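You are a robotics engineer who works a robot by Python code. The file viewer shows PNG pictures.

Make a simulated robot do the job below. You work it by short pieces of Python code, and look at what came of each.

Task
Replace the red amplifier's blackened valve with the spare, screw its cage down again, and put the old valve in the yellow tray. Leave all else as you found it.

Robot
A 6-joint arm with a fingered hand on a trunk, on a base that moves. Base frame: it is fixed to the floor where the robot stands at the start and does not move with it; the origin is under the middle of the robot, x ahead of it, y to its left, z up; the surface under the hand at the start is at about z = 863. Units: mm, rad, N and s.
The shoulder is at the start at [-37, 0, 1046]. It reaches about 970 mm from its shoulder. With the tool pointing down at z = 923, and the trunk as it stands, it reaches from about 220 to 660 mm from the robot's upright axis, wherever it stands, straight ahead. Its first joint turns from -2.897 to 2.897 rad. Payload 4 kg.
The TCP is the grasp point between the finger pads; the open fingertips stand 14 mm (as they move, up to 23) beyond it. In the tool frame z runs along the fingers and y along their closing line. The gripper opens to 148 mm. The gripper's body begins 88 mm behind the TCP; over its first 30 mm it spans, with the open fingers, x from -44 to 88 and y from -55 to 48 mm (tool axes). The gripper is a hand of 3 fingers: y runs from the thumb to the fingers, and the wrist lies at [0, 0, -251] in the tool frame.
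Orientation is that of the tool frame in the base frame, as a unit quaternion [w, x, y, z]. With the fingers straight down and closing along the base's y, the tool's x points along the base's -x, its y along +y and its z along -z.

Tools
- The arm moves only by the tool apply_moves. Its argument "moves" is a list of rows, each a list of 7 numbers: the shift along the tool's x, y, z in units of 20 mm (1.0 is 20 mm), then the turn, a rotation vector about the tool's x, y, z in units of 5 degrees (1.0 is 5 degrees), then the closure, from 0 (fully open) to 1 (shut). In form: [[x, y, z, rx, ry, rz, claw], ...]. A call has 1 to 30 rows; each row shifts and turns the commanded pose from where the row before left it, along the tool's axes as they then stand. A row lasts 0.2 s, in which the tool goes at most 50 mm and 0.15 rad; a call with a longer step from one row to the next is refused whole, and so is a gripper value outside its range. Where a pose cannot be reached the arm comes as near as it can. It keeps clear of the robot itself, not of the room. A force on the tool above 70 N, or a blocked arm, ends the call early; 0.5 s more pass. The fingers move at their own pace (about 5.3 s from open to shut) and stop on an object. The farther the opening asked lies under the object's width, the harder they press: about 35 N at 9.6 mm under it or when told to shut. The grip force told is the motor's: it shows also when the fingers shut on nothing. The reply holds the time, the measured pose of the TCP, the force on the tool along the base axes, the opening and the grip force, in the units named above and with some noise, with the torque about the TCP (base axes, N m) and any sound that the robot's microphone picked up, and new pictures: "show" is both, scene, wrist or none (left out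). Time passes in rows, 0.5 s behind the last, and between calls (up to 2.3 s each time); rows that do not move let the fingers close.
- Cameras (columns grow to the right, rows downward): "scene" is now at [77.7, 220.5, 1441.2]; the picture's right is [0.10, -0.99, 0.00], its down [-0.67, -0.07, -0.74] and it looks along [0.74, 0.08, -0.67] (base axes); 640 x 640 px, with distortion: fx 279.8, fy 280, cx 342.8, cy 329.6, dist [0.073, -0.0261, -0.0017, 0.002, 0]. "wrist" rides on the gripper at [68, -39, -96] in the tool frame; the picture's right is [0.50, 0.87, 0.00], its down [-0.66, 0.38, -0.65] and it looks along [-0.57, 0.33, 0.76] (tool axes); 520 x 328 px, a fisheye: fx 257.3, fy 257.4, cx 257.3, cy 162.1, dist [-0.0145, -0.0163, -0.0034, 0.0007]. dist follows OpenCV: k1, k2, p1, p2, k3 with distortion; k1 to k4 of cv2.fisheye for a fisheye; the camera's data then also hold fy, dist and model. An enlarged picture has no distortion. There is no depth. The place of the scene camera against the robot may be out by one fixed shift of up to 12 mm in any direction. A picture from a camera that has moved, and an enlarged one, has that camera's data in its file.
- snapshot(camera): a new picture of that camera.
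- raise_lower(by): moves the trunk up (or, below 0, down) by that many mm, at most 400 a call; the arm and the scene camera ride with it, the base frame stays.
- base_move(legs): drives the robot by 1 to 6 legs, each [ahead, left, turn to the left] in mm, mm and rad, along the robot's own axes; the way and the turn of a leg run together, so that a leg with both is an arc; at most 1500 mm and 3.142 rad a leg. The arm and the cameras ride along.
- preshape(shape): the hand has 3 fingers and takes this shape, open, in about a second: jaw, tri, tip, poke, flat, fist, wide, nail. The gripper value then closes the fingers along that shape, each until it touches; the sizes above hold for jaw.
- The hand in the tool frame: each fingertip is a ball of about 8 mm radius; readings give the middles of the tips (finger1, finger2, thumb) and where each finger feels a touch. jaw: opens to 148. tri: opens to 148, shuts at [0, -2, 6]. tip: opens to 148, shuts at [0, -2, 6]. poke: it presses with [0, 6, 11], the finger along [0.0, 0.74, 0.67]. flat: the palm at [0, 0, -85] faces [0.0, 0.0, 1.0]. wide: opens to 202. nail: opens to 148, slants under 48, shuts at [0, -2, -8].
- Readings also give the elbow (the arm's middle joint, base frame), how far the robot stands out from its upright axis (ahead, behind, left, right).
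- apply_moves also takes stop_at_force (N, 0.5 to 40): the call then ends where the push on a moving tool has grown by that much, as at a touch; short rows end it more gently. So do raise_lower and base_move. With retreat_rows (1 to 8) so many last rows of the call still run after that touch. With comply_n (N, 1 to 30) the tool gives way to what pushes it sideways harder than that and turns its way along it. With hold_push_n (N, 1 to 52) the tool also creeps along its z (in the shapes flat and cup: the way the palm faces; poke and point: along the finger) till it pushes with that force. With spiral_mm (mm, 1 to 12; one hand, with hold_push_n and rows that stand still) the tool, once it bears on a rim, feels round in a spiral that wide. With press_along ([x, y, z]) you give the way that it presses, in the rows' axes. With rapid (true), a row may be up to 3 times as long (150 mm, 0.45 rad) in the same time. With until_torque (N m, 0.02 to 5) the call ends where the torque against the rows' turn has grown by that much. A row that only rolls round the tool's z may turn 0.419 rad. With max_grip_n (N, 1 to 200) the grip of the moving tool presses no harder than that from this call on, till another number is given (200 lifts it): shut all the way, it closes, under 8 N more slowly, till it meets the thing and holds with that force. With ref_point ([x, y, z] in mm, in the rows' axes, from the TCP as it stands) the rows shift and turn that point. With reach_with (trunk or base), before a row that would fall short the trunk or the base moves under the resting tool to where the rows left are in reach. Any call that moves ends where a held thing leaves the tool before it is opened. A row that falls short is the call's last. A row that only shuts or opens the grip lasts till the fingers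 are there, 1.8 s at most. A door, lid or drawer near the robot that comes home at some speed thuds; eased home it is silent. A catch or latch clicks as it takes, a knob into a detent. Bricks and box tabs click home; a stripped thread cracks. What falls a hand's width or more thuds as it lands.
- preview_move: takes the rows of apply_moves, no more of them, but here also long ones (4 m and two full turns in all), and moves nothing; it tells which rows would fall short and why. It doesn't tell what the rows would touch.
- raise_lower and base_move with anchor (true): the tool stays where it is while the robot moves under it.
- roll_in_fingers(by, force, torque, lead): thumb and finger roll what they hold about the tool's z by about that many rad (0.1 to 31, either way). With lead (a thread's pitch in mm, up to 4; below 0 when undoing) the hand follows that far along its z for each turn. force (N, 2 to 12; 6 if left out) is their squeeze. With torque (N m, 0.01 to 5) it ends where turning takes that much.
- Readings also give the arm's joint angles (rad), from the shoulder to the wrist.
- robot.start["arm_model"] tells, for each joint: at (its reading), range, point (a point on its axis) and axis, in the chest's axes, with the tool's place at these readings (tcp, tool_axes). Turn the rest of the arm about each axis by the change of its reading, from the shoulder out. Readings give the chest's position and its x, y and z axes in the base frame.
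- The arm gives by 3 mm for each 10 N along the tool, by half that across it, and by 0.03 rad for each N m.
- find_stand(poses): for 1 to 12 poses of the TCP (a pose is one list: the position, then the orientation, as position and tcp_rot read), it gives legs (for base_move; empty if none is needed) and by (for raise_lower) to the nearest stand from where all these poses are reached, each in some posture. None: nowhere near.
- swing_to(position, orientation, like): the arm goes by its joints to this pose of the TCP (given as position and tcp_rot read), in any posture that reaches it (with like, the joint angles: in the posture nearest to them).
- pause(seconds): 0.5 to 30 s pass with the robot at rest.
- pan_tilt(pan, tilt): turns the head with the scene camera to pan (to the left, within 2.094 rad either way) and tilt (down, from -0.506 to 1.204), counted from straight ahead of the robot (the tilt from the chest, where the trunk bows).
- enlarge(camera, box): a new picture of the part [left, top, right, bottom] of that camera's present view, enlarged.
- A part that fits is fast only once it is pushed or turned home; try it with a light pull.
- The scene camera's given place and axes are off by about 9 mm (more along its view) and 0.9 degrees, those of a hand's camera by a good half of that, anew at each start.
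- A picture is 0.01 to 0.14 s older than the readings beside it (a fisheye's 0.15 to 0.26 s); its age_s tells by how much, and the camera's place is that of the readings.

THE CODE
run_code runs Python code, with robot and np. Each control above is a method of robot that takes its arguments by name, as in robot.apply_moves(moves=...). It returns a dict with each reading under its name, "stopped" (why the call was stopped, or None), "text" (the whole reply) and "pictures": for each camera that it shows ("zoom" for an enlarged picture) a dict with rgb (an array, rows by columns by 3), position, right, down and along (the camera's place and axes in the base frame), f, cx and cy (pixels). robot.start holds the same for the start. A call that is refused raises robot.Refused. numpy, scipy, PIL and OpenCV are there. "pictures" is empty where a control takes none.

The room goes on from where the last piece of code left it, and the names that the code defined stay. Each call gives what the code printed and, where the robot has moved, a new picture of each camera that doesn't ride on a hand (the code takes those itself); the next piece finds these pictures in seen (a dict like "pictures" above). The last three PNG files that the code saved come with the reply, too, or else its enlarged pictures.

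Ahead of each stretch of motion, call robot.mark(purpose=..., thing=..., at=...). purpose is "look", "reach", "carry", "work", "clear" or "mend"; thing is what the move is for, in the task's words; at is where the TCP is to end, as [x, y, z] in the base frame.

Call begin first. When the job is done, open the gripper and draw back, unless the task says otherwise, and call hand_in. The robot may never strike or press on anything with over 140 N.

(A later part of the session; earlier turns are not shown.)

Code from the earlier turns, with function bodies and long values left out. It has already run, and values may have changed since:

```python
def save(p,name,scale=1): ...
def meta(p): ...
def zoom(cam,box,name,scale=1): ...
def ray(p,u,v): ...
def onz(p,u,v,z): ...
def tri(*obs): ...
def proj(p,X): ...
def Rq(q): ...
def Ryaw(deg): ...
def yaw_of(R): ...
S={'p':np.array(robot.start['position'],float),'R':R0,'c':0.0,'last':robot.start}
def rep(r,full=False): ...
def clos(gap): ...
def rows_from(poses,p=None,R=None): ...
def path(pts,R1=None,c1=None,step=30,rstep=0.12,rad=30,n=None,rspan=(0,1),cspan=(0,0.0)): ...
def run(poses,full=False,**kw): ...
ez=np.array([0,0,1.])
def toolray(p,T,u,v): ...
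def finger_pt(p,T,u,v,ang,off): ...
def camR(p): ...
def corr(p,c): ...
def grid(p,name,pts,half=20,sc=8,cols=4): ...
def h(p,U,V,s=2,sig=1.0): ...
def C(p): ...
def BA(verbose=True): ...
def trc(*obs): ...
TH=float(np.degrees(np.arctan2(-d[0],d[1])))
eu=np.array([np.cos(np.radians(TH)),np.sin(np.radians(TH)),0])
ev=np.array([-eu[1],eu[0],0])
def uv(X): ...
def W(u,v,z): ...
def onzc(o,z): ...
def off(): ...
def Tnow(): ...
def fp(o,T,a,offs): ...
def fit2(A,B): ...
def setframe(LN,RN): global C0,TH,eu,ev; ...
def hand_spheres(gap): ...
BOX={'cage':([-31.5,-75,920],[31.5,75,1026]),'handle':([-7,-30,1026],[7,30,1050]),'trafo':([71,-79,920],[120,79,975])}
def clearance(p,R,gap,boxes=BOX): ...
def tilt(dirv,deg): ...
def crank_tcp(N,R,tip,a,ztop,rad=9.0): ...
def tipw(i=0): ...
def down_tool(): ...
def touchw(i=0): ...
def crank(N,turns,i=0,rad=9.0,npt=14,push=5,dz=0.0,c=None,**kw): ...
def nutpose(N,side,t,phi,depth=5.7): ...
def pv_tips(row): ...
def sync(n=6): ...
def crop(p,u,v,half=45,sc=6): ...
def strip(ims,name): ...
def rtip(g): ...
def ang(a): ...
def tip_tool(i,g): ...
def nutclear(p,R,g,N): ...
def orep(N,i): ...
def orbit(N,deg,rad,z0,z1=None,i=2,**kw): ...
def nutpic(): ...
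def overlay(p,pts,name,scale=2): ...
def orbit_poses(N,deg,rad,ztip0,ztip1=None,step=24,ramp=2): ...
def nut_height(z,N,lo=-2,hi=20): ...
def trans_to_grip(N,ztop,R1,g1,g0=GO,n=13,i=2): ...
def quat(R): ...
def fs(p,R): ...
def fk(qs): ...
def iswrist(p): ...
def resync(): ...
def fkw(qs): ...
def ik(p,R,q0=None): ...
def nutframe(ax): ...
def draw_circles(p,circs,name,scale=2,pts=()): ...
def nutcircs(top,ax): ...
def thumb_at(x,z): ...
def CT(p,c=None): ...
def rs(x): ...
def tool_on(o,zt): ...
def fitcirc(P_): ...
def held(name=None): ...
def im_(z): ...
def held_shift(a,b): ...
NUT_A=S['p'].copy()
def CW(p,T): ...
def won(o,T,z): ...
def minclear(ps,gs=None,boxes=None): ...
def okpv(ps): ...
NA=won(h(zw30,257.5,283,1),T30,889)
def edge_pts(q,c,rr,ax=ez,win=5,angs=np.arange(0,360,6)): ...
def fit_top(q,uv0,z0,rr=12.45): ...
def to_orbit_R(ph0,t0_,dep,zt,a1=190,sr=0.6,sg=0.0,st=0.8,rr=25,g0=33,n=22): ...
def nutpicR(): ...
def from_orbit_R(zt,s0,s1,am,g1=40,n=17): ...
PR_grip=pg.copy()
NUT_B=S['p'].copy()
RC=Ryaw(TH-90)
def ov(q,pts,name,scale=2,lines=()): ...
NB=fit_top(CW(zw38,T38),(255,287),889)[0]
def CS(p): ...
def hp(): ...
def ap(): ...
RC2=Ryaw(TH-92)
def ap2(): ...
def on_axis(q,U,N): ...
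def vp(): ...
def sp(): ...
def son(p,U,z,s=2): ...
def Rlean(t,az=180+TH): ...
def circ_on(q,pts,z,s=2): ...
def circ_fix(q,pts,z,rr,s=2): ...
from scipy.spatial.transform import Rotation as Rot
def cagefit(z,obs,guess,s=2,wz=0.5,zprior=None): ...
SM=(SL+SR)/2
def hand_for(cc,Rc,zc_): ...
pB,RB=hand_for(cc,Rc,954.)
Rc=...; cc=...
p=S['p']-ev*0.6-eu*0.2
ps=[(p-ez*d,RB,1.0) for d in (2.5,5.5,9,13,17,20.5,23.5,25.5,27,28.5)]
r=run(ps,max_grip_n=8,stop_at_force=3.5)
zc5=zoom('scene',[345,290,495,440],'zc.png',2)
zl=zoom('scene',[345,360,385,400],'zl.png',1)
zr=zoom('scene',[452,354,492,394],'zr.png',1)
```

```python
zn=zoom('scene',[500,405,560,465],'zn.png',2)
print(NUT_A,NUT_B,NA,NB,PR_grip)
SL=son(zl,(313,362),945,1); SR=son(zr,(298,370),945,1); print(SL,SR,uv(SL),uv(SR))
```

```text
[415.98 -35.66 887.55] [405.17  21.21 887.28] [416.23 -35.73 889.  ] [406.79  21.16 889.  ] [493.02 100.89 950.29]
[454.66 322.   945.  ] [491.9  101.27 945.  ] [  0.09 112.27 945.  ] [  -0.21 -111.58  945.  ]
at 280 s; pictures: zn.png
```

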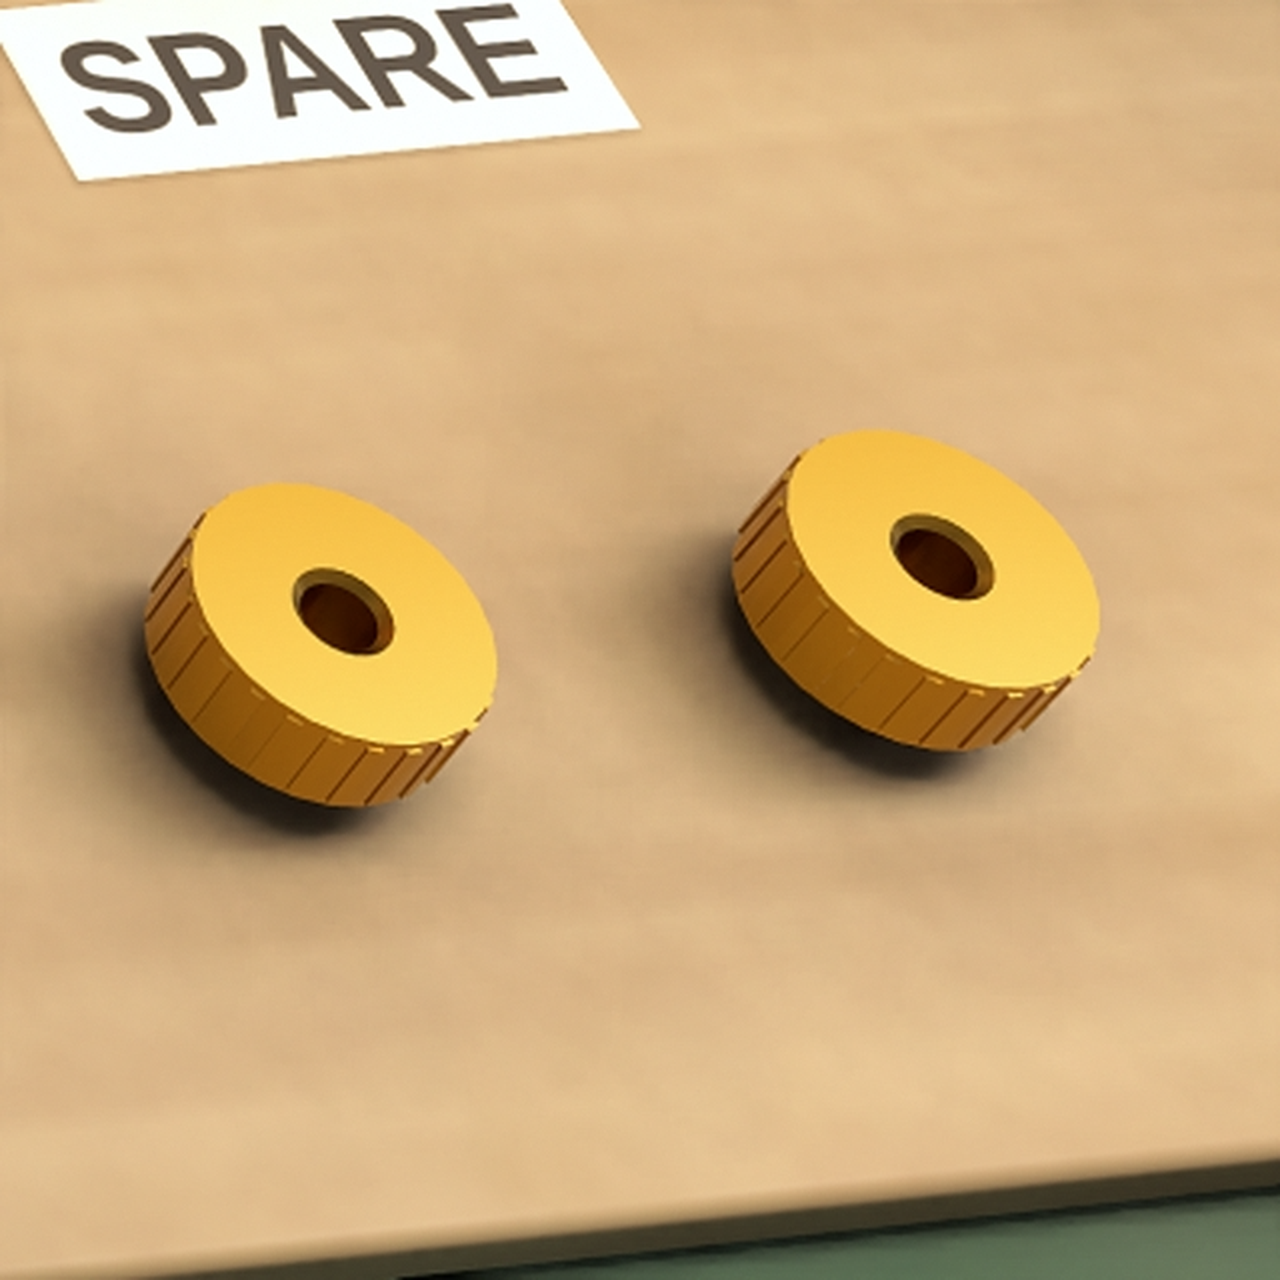

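```python
print(son(zn,(344,611),889),son(zn,(943,556),889))
BOX['cage']=([-31.5,-75,920],[31.5,75,1028.5]); BOX['handle']=([-7,-30,1026],[7,30,1052])
BOX['spare']=([-12,-234,870],[36,-186,888])
RTH=Ryaw(TH)
p=S['p'].copy(); c_save=S['c']; S['c']=clos(34)
pts=[p+ez*42, W(-55,-110,1082), np.r_[NB[:2],1000], np.r_[NB[:2],920]]
ps=path(pts,RTH,clos(40),step=24,rad=40,rspan=(0.15,0.8),cspan=(0.1,0.5)); S['c']=c_save
print(len(ps),np.round([uv(q[0]) for q in ps],0).tolist())
print(minclear(ps[2:],[40]*len(ps[2:]),BOX)); okpv(ps)
for yy in range(-12,13,3): print(yy,clearance(np.r_[SR[:2],950],Ryaw(TH+yy),24,BOX)['cage'],clearance(np.r_[SR[:2],950],Ryaw(TH+yy),33,BOX)['cage'],clearance(np.r_[SL[:2],950],Ryaw(TH-60+yy),24,BOX)['cage'])
```

```text
[406.46  21.45 889.  ] [417.74 -35.73 889.  ]
52 [[6.0, -2.0, 1047.0], [6.0, -2.0, 1050.0], [6.0, -2.0, 1054.0], [6.0, -2.0, 1058.0], [6.0, -2.0, 1063.0], [6.0, -2.0, 1068.0], [6.0, -3.0, 1073.0], [5.0, -5.0, 1078.0], [3.0, -8.0, 1082.0], [-0.0, -13.0, 1085.0], [-3.0, -19.0, 1086.0], [-7.0, -25.0, 1085.0], [-10.0, -31.0, 1085.0], [-14.0, -37.0, 1085.0], [-17.0, -43.0, 1085.0], [-21.0, -50.0, 1084.0], [-25.0, -57.0, 1084.0], [-29.0, -64.0, 1084.0], [-33.0, -71.0, 1084.0], [-37.0, -78.0, 1083.0], [-41.0, -85.0, 1082.0], [-45.0, -92.0, 1081.0], [-49.0, -99.0, 1079.0], [-53.0, -106.0, 1076.0], [-57.0, -113.0, 1072.0], [-61.0, -119.0, 1067.0], [-65.0, -125.0, 1062.0], [-68.0, -130.0, 1057.0], [-71.0, -135.0, 1051.0], [-75.0, -140.0, 1044.0], [-78.0, -145.0, 1038.0], [-81.0, -150.0, 1032.0], [-84.0, -155.0, 1026.0], [-87.0, -159.0, 1020.0], [-89.0, -163.0, 1014.0], [-91.0, -167.0, 1007.0], [-93.0, -169.0, 1000.0], [-95.0, -172.0, 993.0], [-96.0, -173.0, 986.0], [-97.0, -175.0, 980.0], [-97.0, -176.0, 973.0], [-97.0, -176.0, 966.0], [-98.0,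 -176.0, 960.0], [-98.0, -176.0, 954.0], [-98.0, -176.0, 949.0], [-98.0, -176.0, 943.0], [-98.0, -176.0, 939.0], [-98.0, -176.0, 934.0], [-98.0, -176.0, 930.0], [-98.0, -176.0, 926.0], [-98.0, -176.0, 923.0], [-98.0, -176.0, 920.0]]
{'cage': 9.9, 'handle': 3.3, 'trafo': 80.2, 'chassis': -1.1, 'spare': -16.5}
Traceback (most recent call last):
  File "code120", line 9, in <module>
    print(minclear(ps[2:],[40]*len(ps[2:]),BOX)); okpv(ps)
                                                  ~~~~^^^^
  File "code57", line 9, in okpv
    pv=robot.preview_move(moves=rows_from(ps))['text'];print(len(ps),pv.split('\n')[0]);assert pv.startswith('every')
       ~~~~~~~~~~~~~~~~~~^^^^^^^^^^^^^^^^^^^^^
Refused: the rows must be a list of 1 to 30 entries
at 280 s; pictures: none, as the robot has not moved
```

```python
import types
def names(co):
    s=set(co.co_names)
    for c in co.co_consts:
        if isinstance(c,types.CodeType): s|=names(c)
    return s
G=globals()
for n,f in list(G.items()):
    if isinstance(f,types.FunctionType) and f.__code__.co_filename.startswith('code'):
        g=[x for x in names(f.__code__) if x in G and not callable(G[x]) and not isinstance(G[x],types.ModuleType) and x not in ('robot',)]
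        if g: print(n,sorted(g))
```

```text
uv ['C0', 'eu', 'ev']
Ryaw ['R0']
yaw_of ['R0']
rep ['LOG', 'S']
rows_from ['S']
path ['S']
run ['S']
camR ['T']
corr ['T']
C ['CAL']
BA ['CAL', 'KNOWN', 'OBS', 'SAMEXY', 'SAMEZ', 'T', 'ZK', 'x']
W ['C0', 'eu', 'ev', 'ez']
off ['S']
Tnow ['S']
fit2 ['T']
setframe ['C0', 'TH', 'eu', 'ev']
hand_spheres ['ez']
clearance ['C0', 'eu', 'ev']
tilt ['ez']
crank_tcp ['eu', 'ev']
tipw ['S']
down_tool ['S', 'ez']
touchw ['S']
crank ['S']
nutpose ['TH', 'ev']
sync ['S']
tip_tool ['FANG']
orbit_poses ['S', 'TIP', 'eu', 'ev']
orep ['S']
nut_height ['ez']
trans_to_grip ['S', 'TIP', 'ez']
fk ['AM', 'T']
resync ['S']
fkw ['S', 'T']
ik ['IDX', 'RNG', 'S', 'x']
thumb_at ['PV', 'Rf', 'ez', 'fw', 'o', 'tt']
CT ['CAL', 'ca', 'cd', 'cr']
rs ['CAL', 'TOBS']
minclear ['BOX']
edge_pts ['T']
fit_top ['x']
to_orbit_R ['GR', 'RN', 'TH', 'ev', 'ez']
from_orbit_R ['GR', 'RN', 'S', 'TH', 'TIP']
CS ['SO']
circ_fix ['x']
cagefit ['CM', 'TH', 'x']
hand_for ['Rtgt', 'S', 'SM']
at 280 s; pictures: none, as the robot has not moved
```

```python
R0=Rot.from_euler('z',-(TH-90),degrees=True)*RC
print(np.round(R0.as_matrix(),4), (Ryaw(TH-90)*RC.inv()).magnitude(), (Ryaw(TH-92)*RC2.inv()).magnitude())
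RTH=Ryaw(TH)
for yy in range(-12,13,3): print(yy,clearance(np.r_[SR[:2],950],Ryaw(TH+yy),24,BOX)['cage'],clearance(np.r_[SR[:2],950],Ryaw(TH+yy),33,BOX)['cage'],clearance(np.r_[SL[:2],950],Ryaw(TH-60+yy),24,BOX)['cage'])
p=S['p'].copy(); c_save=S['c']; S['c']=clos(34)
pts=[p+ez*42, W(-55,-110,1082), np.r_[NB[:2],1000], np.r_[NB[:2],920]]
ps=path(pts,RTH,clos(40),step=24,rad=40,rspan=(0.12,0.9),cspan=(0.1,0.5)); S['c']=c_save
print(len(ps),np.round([uv(q[0]) for q in ps],0).tolist())
print(minclear(ps[2:],[40]*len(ps[2:]),BOX)); okpv(ps)
```

```text
[[-1.  0.  0.]
 [ 0.  1.  0.]
 [ 0.  0. -1.]] 0.0 0.0
-12 -3.7 -3.8 -3.1
-9 -1.2 -1.2 -0.7
-6 1.2 1.2 1.7
-3 3.6 3.6 4.2
0 5.8 5.8 6.5
3 3.4 3.4 4.1
6 1.0 1.0 1.6
9 -1.5 -1.5 -0.8
12 -3.9 -4.0 -3.2
23 [[6.0, -2.0, 1051.0], [6.0, -2.0, 1061.0], [6.0, -3.0, 1072.0], [3.0, -8.0, 1082.0], [-4.0, -20.0, 1086.0], [-12.0, -34.0, 1085.0], [-20.0, -49.0, 1084.0], [-29.0, -64.0, 1084.0], [-38.0, -80.0, 1083.0], [-48.0, -97.0, 1080.0], [-57.0, -112.0, 1072.0], [-65.0, -126.0, 1062.0], [-73.0, -137.0, 1048.0], [-80.0, -148.0, 1034.0], [-86.0, -159.0, 1021.0], [-92.0, -167.0, 1006.0], [-95.0, -172.0, 990.0], [-97.0, -175.0, 975.0], [-98.0, -176.0, 960.0], [-98.0, -176.0, 948.0], [-98.0, -176.0, 936.0], [-98.0, -176.0, 927.0], [-98.0, -176.0, 920.0]]
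{'cage': 27.5, 'handle': 8.4, 'trafo': 95.3, 'chassis': 12.9, 'spare': 61.7}
23 every row is in reach
at 280 s; pictures: scene
```

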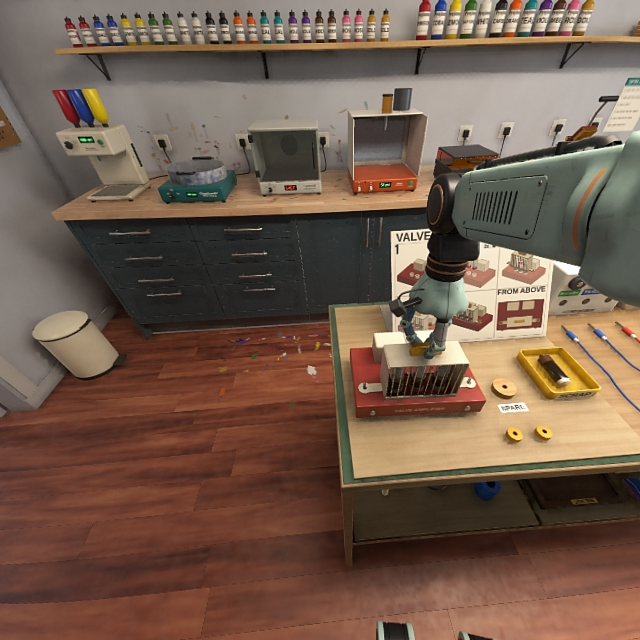

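```python
robot.mark(purpose='clear',thing='cage',at=[float(x) for x in p+ez*40])
r=run([(p,S['R'],clos(34))]*2)
if not r['stopped'] and r['finger_gap']>30:
    robot.mark(purpose='reach',thing='right thumb nut',at=[float(NB[0]),float(NB[1]),887.5])
    r=run(ps,show='wrist')
    save(r['pictures']['wrist'],'w.png',2)
    zw=zoom('wrist',[213,85,293,165],'zw.png',2)
zs=zoom('scene',[345,290,495,440],'z.png',1)
```

```text
{'stopped': None, 'clock': 281.8, 'position': [479.9, 211.1, 1045.5], 'contact_force': [0.8, 0.8, 5.4], 'ft_torque': [-0.05, -0.07, 0.02], 'finger_gap': 33.4, 'grip_force': 0.1, 'fingertips': [[20.9, 12.5, 5.9], [-23.0, 12.3, 6.7], [-0.4, -24.3, 5.6]]} ypr [-82.23   4.98   0.39]
{'mean force': [0.13, 0.26, 0.68], 'touch': [None, [-18.9, 16.2, 15.1], None], "joints allow a turn about the tool's z of": [2.793, -2.967]}
{'stopped': None, 'clock': 286.8, 'position': [406.3, 20.8, 919.0], 'contact_force': [-1.0, -0.1, 0.2], 'ft_torque': [-0.01, -0.04, 0.0], 'finger_gap': 38.0, 'grip_force': 0.0, 'fingertips': [[23.6, 14.5, 5.6], [-24.2, 13.8, 5.4], [0.5, -27.6, 6.2]]} ypr [ 9.76 -0.01 -0.11]
{"joints allow a turn about the tool's z of": [4.887, -1.047]}
at 287 s; pictures: scene, w.png, zw.png, z.png
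```

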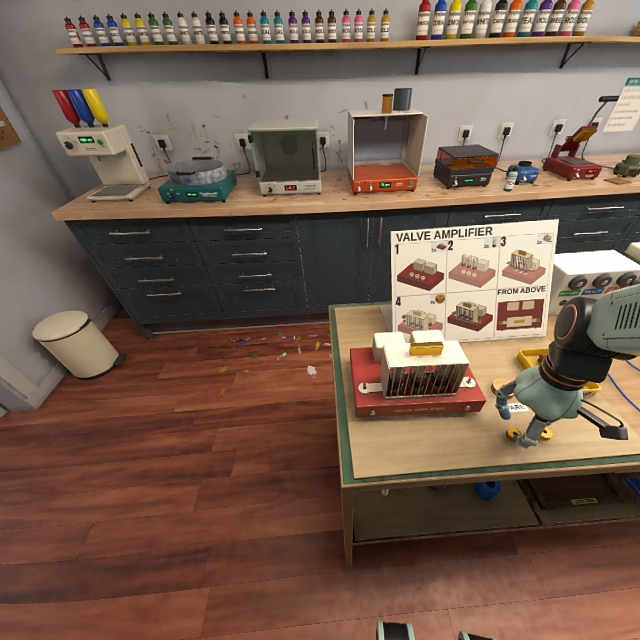

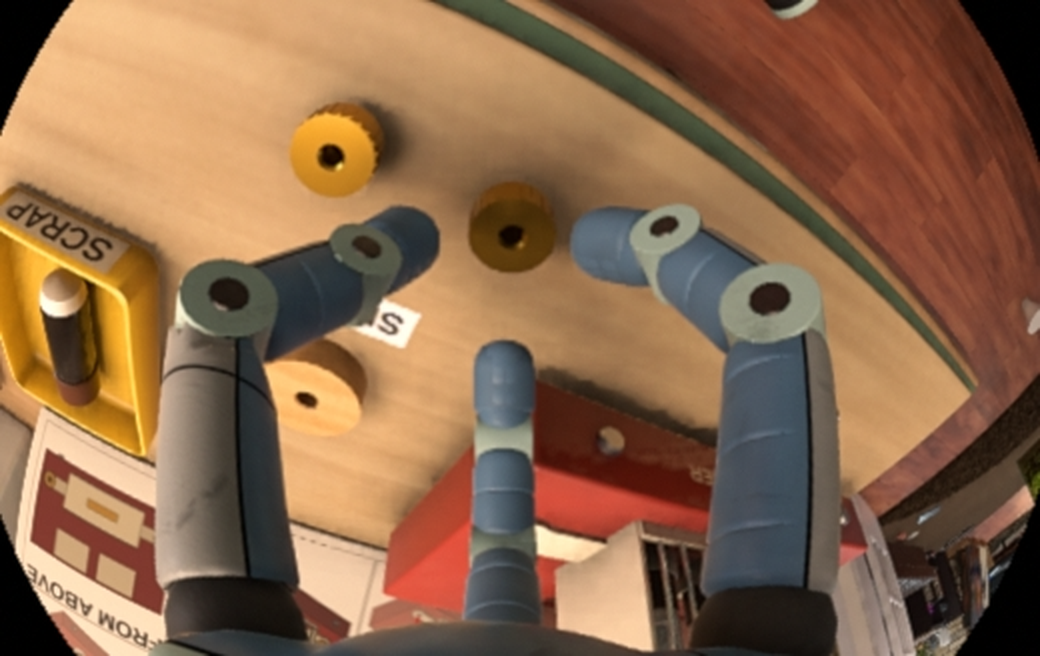

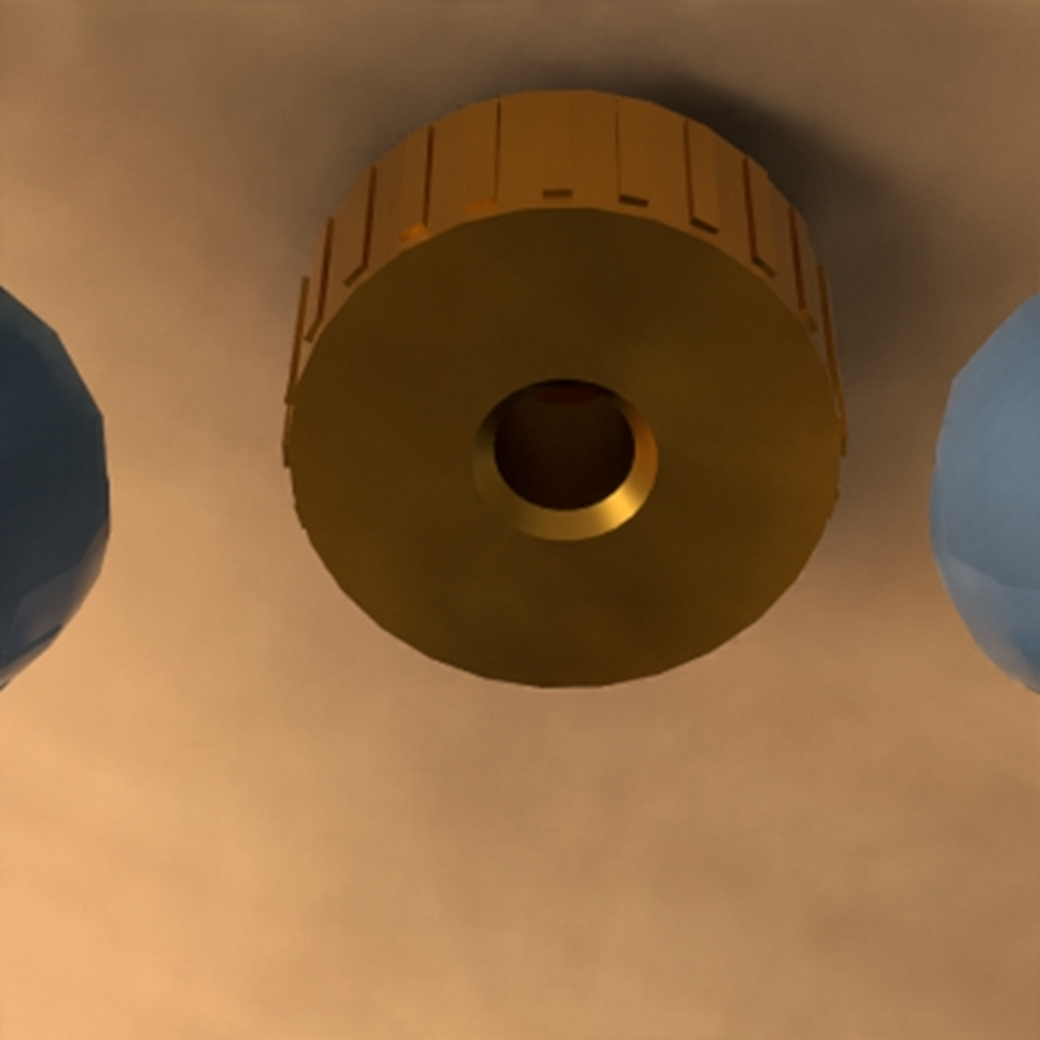

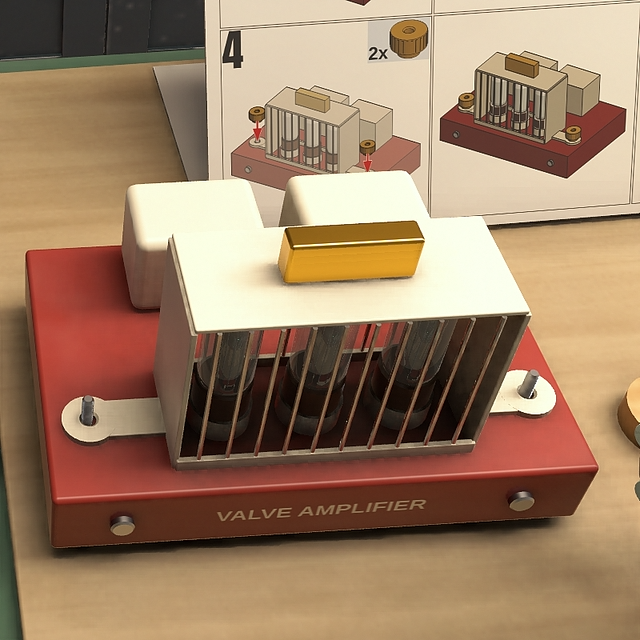

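```python
qw=CW(zw,(S['p'],S['R']))
pts=[(291,440),(310,345),(400,255),(565,208),(720,250),(820,350),(839,450),(800,580),(705,655),(565,688),(435,658),(340,587)]
for z in (887,889,891,893): print(z,circ_on(qw,pts,z))
print(S['p'])
```

```text
887 (array([406.39,  23.09]), 12.86, 0.2)
889 (array([405.46,  22.32]), 12.66, 0.2)
891 (array([404.54,  21.56]), 12.47, 0.19)
893 (array([403.62,  20.79]), 12.27, 0.19)
[406.79  21.16 920.  ]
at 287 s; pictures: none, as the robot has not moved
```

```python
PN=np.array([405.2,21.6,888.5])
r=run(path([PN],RTH,clos(34),step=11),stop_at_force=3)
if not r['stopped']:
    r=run([(PN,RTH,1.0)]*3,max_grip_n=5.5)
zw=zoom('wrist',[203,110,303,210],'zw.png',2)
```

```text
{'stopped': None, 'clock': 288.4, 'position': [406.1, 21.4, 888.3], 'contact_force': [-0.4, -1.0, 0.8], 'ft_torque': [0.03, 0.01, 0.0], 'finger_gap': 34.1, 'grip_force': 0.1, 'fingertips': [[22.2, 12.1, 5.8], [-22.4, 11.9, 5.9], [0.7, -25.2, 5.6]]} ypr [ 9.76 -0.01 -0.11]
{"joints allow a turn about the tool's z of": [4.887, -1.047]}
{'stopped': None, 'clock': 289.9, 'position': [406.1, 21.4, 888.4], 'contact_force': [-0.4, -0.5, -0.4], 'ft_torque': [-0.01, -0.02, 0.02], 'finger_gap': 22.1, 'grip_force': 5.5, 'fingertips': [[17.1, 10.2, 4.8], [-16.6, 8.5, 5.8], [-0.1, -17.9, 5.6]]} ypr [ 9.76 -0.01 -0.11]
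{'mean force': [-0.02, -0.02, 0.12], 'touch': [[11.4, 6.7, 4.8], [-10.8, 6.1, 6.2], [0.0, -12.0, 6.1]], "joints allow a turn about the tool's z of": [4.887, -1.047]}
at 290 s; pictures: scene, zw.png
```

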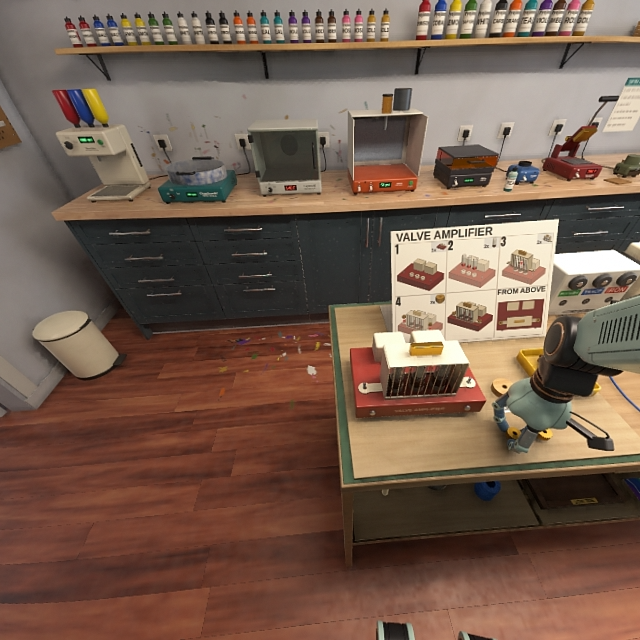

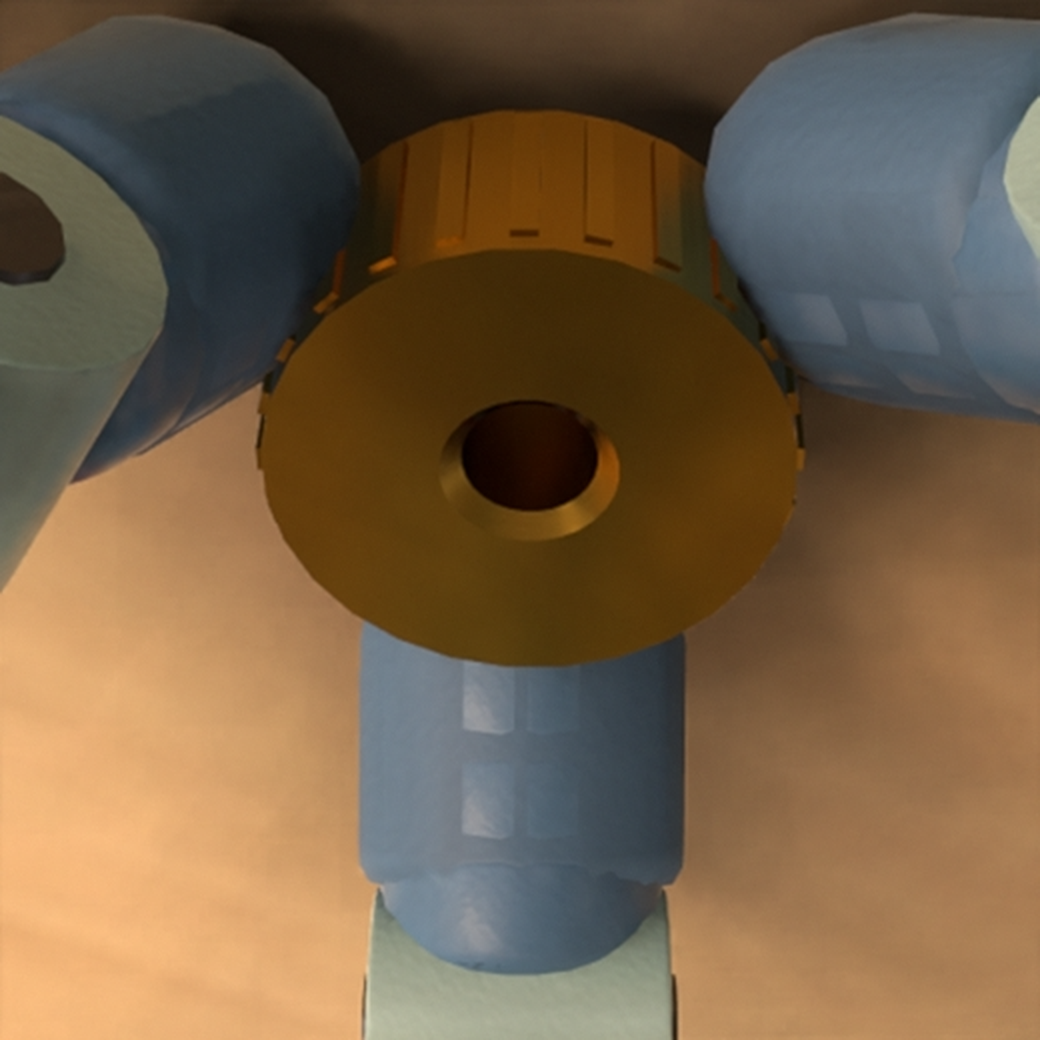

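```python
zw_n0=zw
npts=[(263,450),(285,360),(370,285),(527,248),(690,283),(775,360),(797,455),(760,572),(670,637),(530,667),(390,636),(302,573)]
qw=CW(zw,(S['p'],S['R']))
for z in (889,890,891,892): print(z,circ_on(qw,npts,z))
tgt=np.array([492.6,101.0,982.])
pts=[PN+ez*85, W(-25,-150,990), np.r_[tgt[:2],990], tgt]
ps=path(pts,RTH,1.0,step=16,rad=25)
print(len(ps),np.round([uv(q[0]) for q in ps],0).tolist()); print(minclear(ps,[24]*len(ps),BOX)); okpv(ps)
robot.mark(purpose='carry',thing='right thumb nut',at=[492.6,101.0,950.0])
r=run(ps,max_grip_n=5.5)
zw=zoom('wrist',[193,85,313,205],'zw.png',2)
zr=zoom('scene',[446,338,502,394],'zr.png',2)
```

```text
889 (array([405.57,  22.65]), 12.91, 0.21)
890 (array([404.94,  22.15]), 12.77, 0.21)
891 (array([404.31,  21.64]), 12.64, 0.21)
892 (array([403.68,  21.13]), 12.51, 0.2)
17 [[-99.0, -176.0, 895.0], [-99.0, -176.0, 903.0], [-99.0, -176.0, 914.0], [-99.0, -176.0, 926.0], [-99.0, -176.0, 939.0], [-99.0, -175.0, 954.0], [-94.0, -174.0, 968.0], [-82.0, -170.0, 977.0], [-67.0, -165.0, 981.0], [-53.0, -160.0, 984.0], [-39.0, -154.0, 987.0], [-26.0, -147.0, 989.0], [-17.0, -137.0, 990.0], [-10.0, -127.0, 990.0], [-4.0, -119.0, 990.0], [0.0, -112.0, 988.0], [0.0, -112.0, 982.0]]
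{'cage': 6.1, 'handle': 38.8, 'trafo': 37.2, 'chassis': 11.5, 'spare': 56.1}
17 every row is in reach
{'stopped': None, 'clock': 293.8, 'position': [493.3, 101.0, 980.5], 'contact_force': [0.5, 0.4, -0.5], 'ft_torque': [-0.02, -0.01, 0.0], 'finger_gap': 21.8, 'grip_force': 6.1, 'fingertips': [[17.0, 8.0, 4.8], [-15.0, 8.8, 5.9], [-0.1, -17.9, 5.6]]} ypr [ 9.76 -0.01 -0.11]
{'touch': [[12.2, 6.5, 5.2], [-9.4, 5.2, 6.1], [-0.9, -12.0, 6.1]], "joints allow a turn about the tool's z of": [4.712, -1.222]}
at 294 s; pictures: scene, zw.png, zr.png
```

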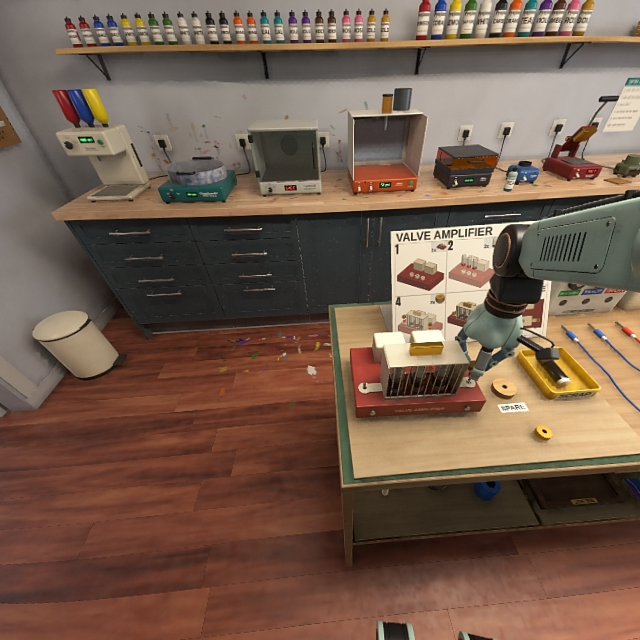

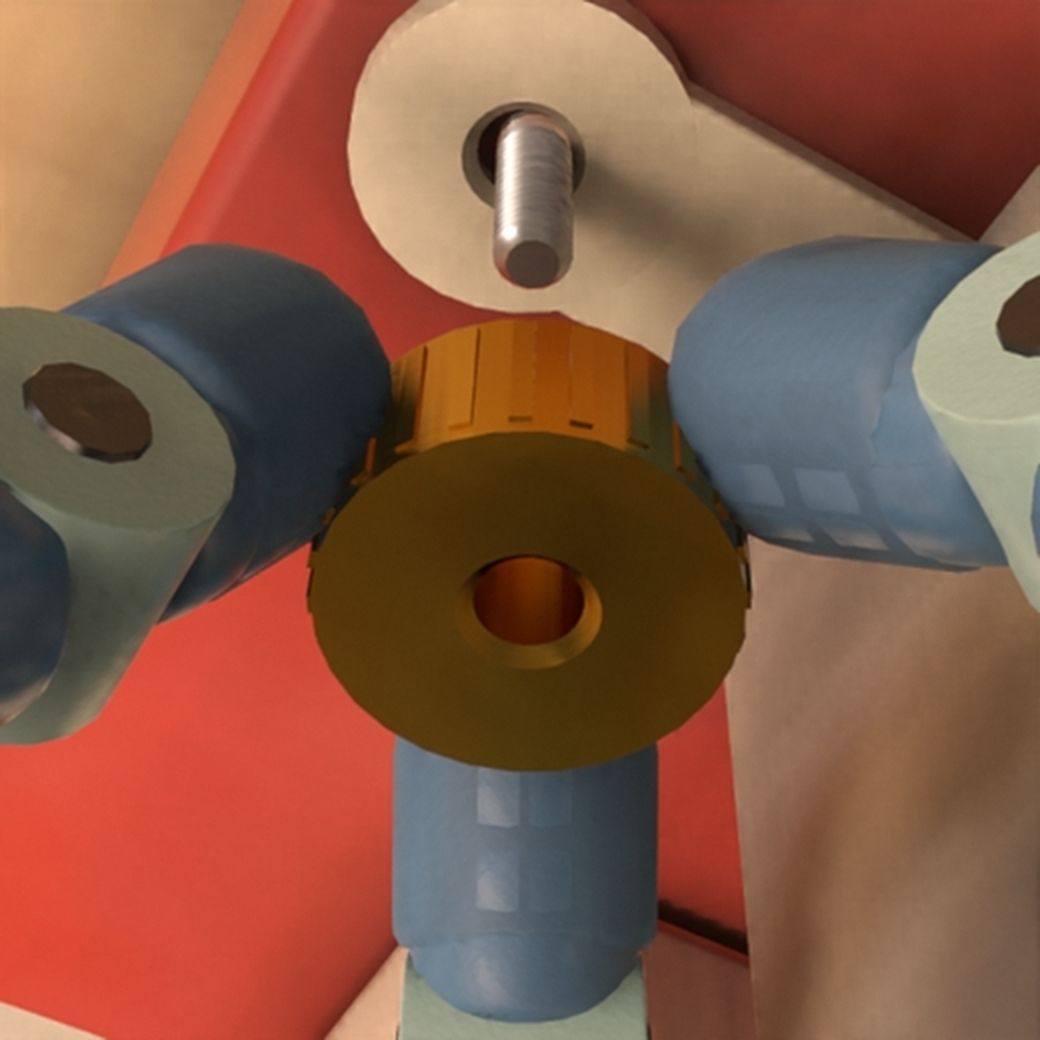

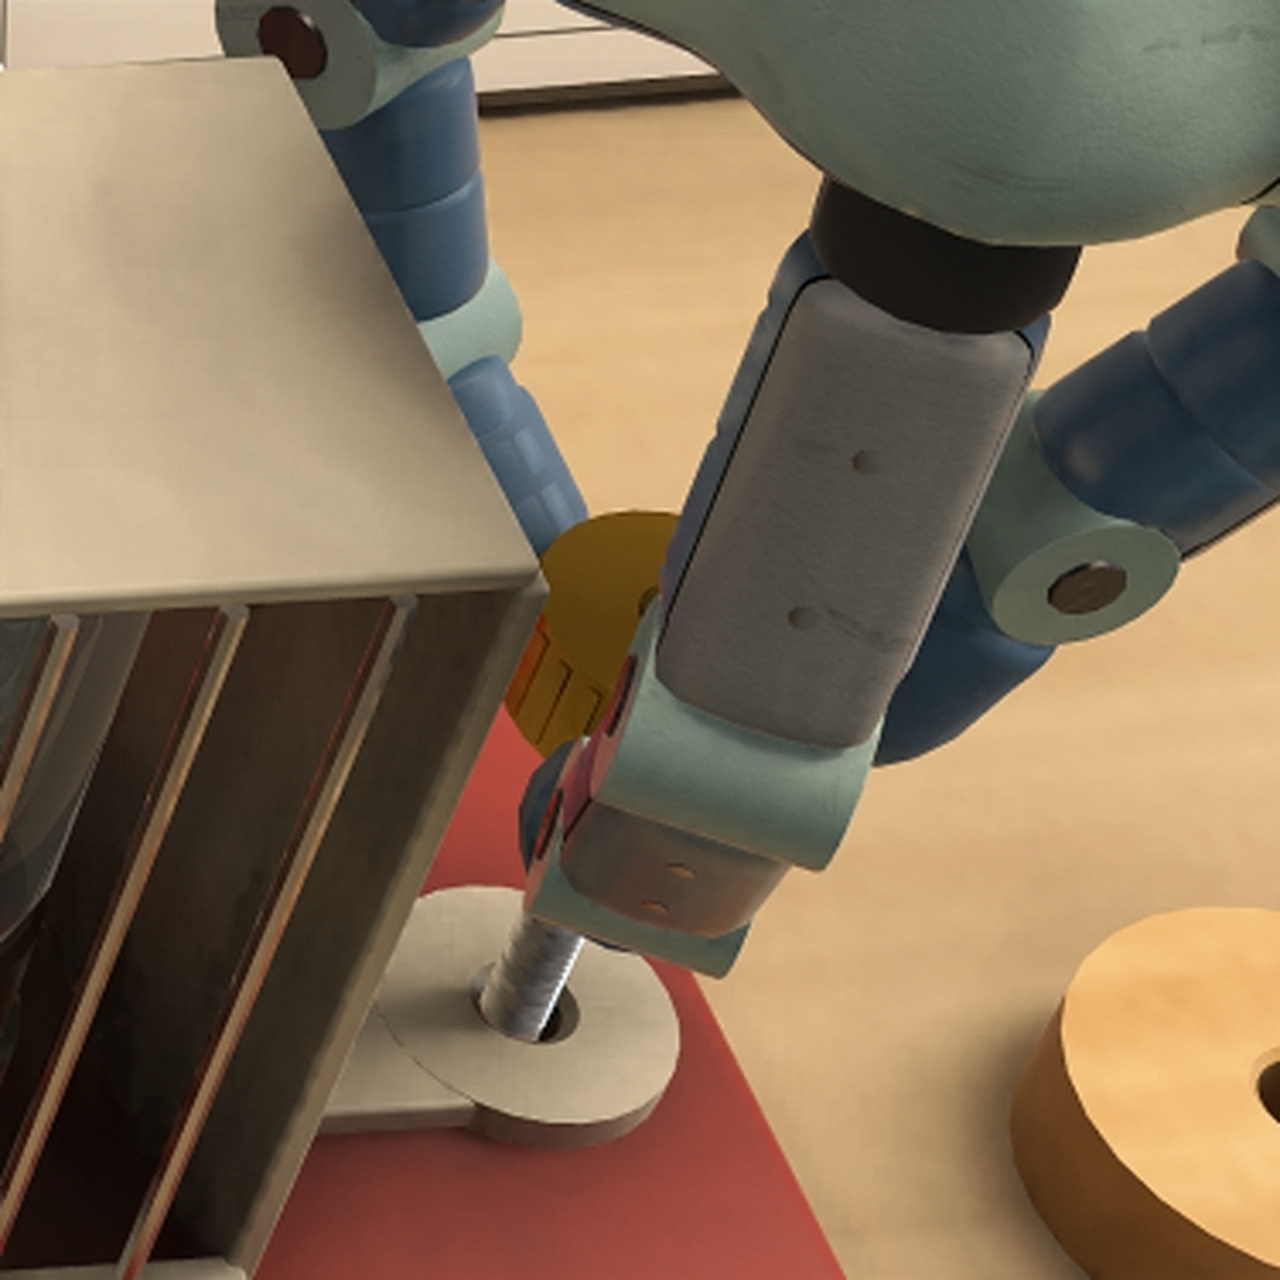

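```python
qw=CW(zw,(S['p'],S['R']))
npts=[(312,590),(328,525),(400,462),(527,431),(660,458),(728,525),(746,600),(715,690),(640,747),(528,771),(412,745),(342,690)]
for z in (983,984,985,986): print(z,circ_on(qw,npts,z))
for z in (944,945,946,947,948): print(z,onz(qw,532.5/2-0.5,263.5/2-0.5,z))
ear=[(348,140),(365,62),(405,12),(365,220),(420,280),(520,311),(660,38),(690,85)]
for z in (927,929,931): print(z,circ_on(qw,ear,z))
print('scene ear',circ_on(CS(zr),[(680,1028),(660,1085),(600,1120),(540,1122),(460,1092),(400,1040),(425,895),(480,885),(650,968)],929))
print(fit_top(qw,(264,305),984.0))
```

```text
983 (array([492.53, 101.6 ]), 12.77, 0.27)
984 (array([491.9 , 101.09]), 12.64, 0.27)
985 (array([491.27, 100.59]), 12.51, 0.27)
986 (array([490.64, 100.08]), 12.37, 0.27)
944 [492.08 100.96 944.  ]
945 [491.64 100.6  945.  ]
946 [491.19 100.25 946.  ]
947 [490.75  99.89 947.  ]
948 [490.3   99.54 948.  ]
927 (array([492.57, 100.29]), 14.07, 0.38)
929 (array([491.78,  99.67]), 13.89, 0.37)
931 (array([490.98,  99.05]), 13.7, 0.37)
scene ear (array([492.51, 100.02]), 13.81, 0.25)
(array([491.97, 101.12, 984.  ]), 12.56, array([491.45, 100.71, 984.81]), 47)
at 294 s; pictures: none, as the robot has not moved
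```

```python
xy=np.array([492.3,100.7])
zs_=(977,971,966,963,960.5,958,955.5,953,951,949.5,948.5)
ps=[(np.r_[xy,z],Ryaw(TH+min(4.5,1.5*(i+1))),1.0) for i,z in enumerate(zs_)]
r=run(ps,max_grip_n=5.5,stop_at_force=2.5)
if r['stopped']: sync()
zw=zoom('wrist',[193,85,313,205],'zw.png',2)
zr=zoom('scene',[446,338,502,394],'zr.png',1)
```

```text
{'stopped': "stopped in row 11: the force on the tool changed by as much as was asked; the commanded pose now lies on the row's line, as far along as the tool got", 'clock': 296.7, 'position': [493.6, 100.4, 947.0], 'contact_force': [0.8, -0.7, -1.2], 'ft_torque': [-0.07, 0.0, 0.0], 'finger_gap': 21.6, 'grip_force': 5.1, 'fingertips': [[16.7, 9.8, 5.7], [-15.0, 8.8, 5.9], [-0.1, -17.9, 5.6]]} ypr [14.02  0.1  -0.13]
{'touch': [[11.6, 7.9, 5.2], [-10.1, 6.2, 5.6], [-0.5, -12.8, 5.4]], "joints allow a turn about the tool's z of": [4.712, -1.047], 'stopped in row 11': "the force on the tool changed by as much as was asked; the commanded pose now lies on the row's line, as far along as the tool got"}
STOPPED stopped in row 11: the force on the tool changed by as much as was asked; the commanded pose now lies on the row's line, as far along as the tool got
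sync [492.24 100.69 948.28] was [493.6 100.4 947. ] meas [493.6, 100.4, 947.0]
at 297 s; pictures: scene, zw.png, zr.png
```

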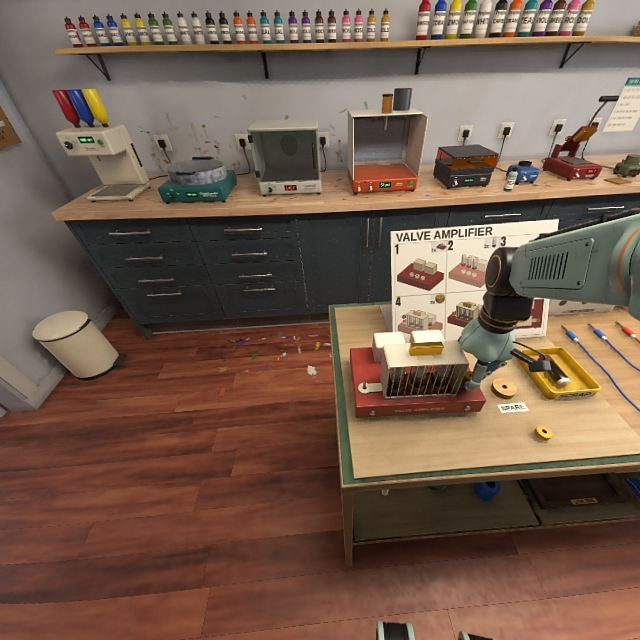

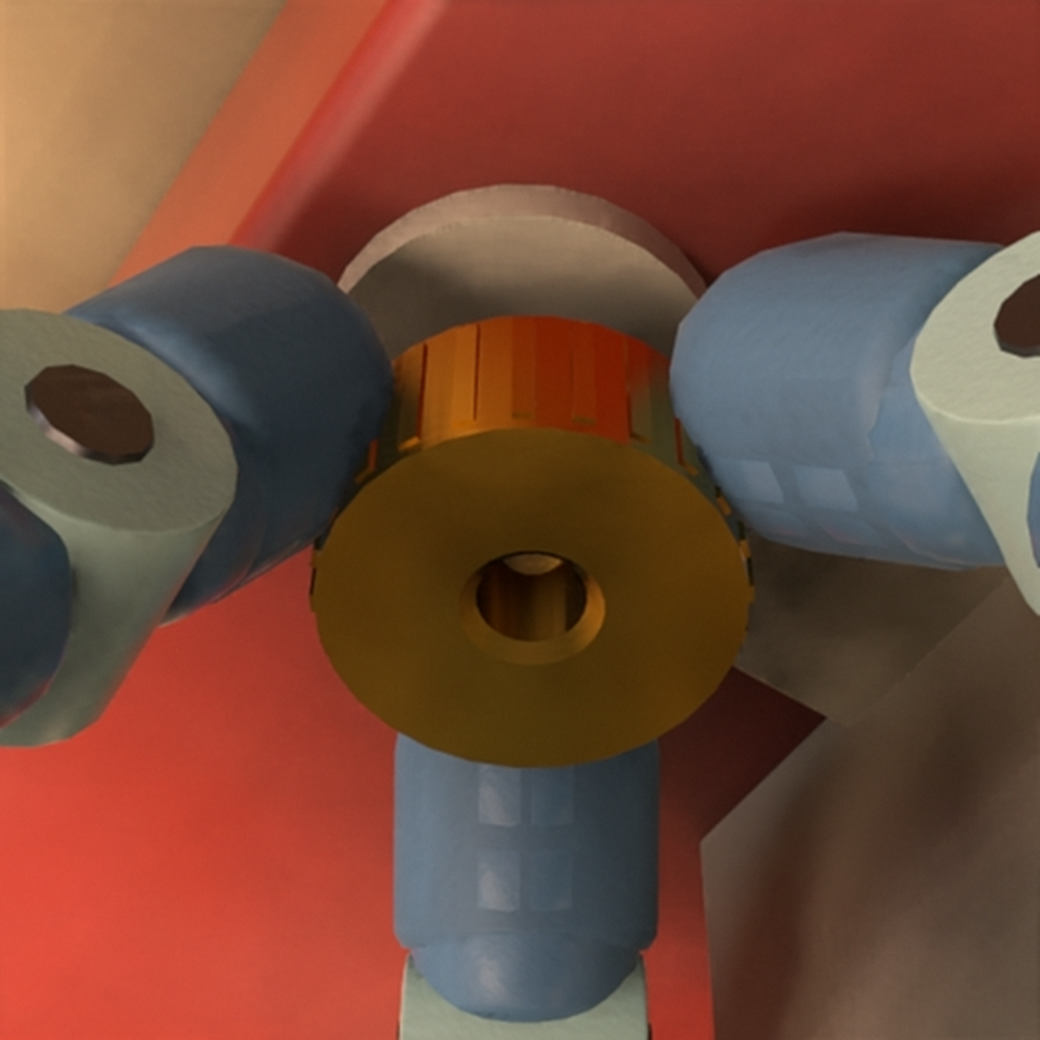

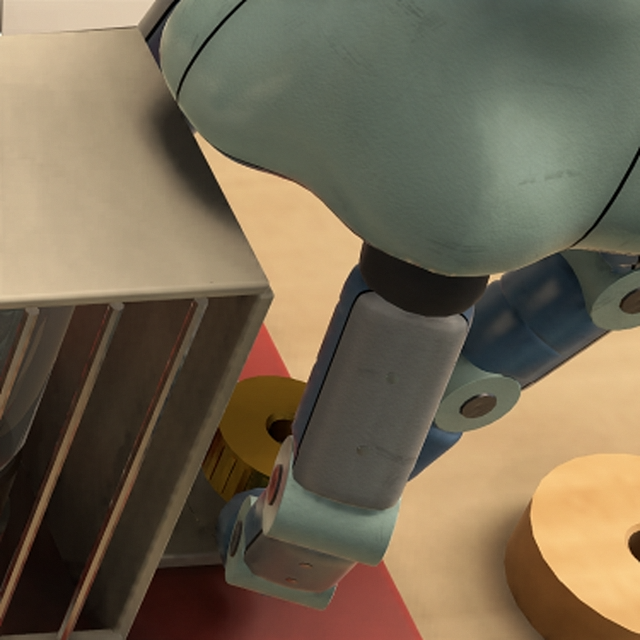

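```python
robot.mark(purpose='work',thing='right thumb nut',at=[492.3,100.7,947.5])
p=S['p'].copy()
ps=[(p-ez*0.6,Ryaw(TH+2.5),1.0),(p-ez*0.9,Ryaw(TH-1),1.0),(p-ez*0.9,Ryaw(TH-4.5),1.0)]
ps+=[ps[-1]]*3
r=run(ps,max_grip_n=6)
print(r['text'][-200:])
zw=zoom('wrist',[193,85,313,205],'zw.png',2)
zz=nutpicR(); print(type(zz))
```

```text
{'stopped': None, 'clock': 298.0, 'position': [493.1, 100.3, 946.9], 'contact_force': [2.2, -0.5, -1.9], 'ft_torque': [-0.01, -0.02, 0.03], 'finger_gap': 21.7, 'grip_force': 5.9, 'fingertips': [[15.3, 10.5, 4.7], [-16.1, 9.3, 6.2], [-0.1, -17.9, 5.6]]} ypr [ 5.27  0.22 -0.13]
{'mean force': [1.72, -0.79, -2.08], 'touch': [[10.4, 6.5, 5.3], [-11.6, 6.2, 5.8], [0.1, -11.6, 6.3]], "joints allow a turn about the tool's z of": [4.538, -1.222]}
nds out: [547.0, 309.0, 330.0, 260.0]
chest position: [-66.2, 106.7, 1051.4]
chest axes: [[0.9836, 0.0107, -0.1798], [-0.0109, 0.9999, 0.0001], [0.1798, 0.0019, 0.9837]]
head pan, tilt: [0.101, 0.737]
<class 'dict'>
at 298 s; pictures: scene, zw.png
```

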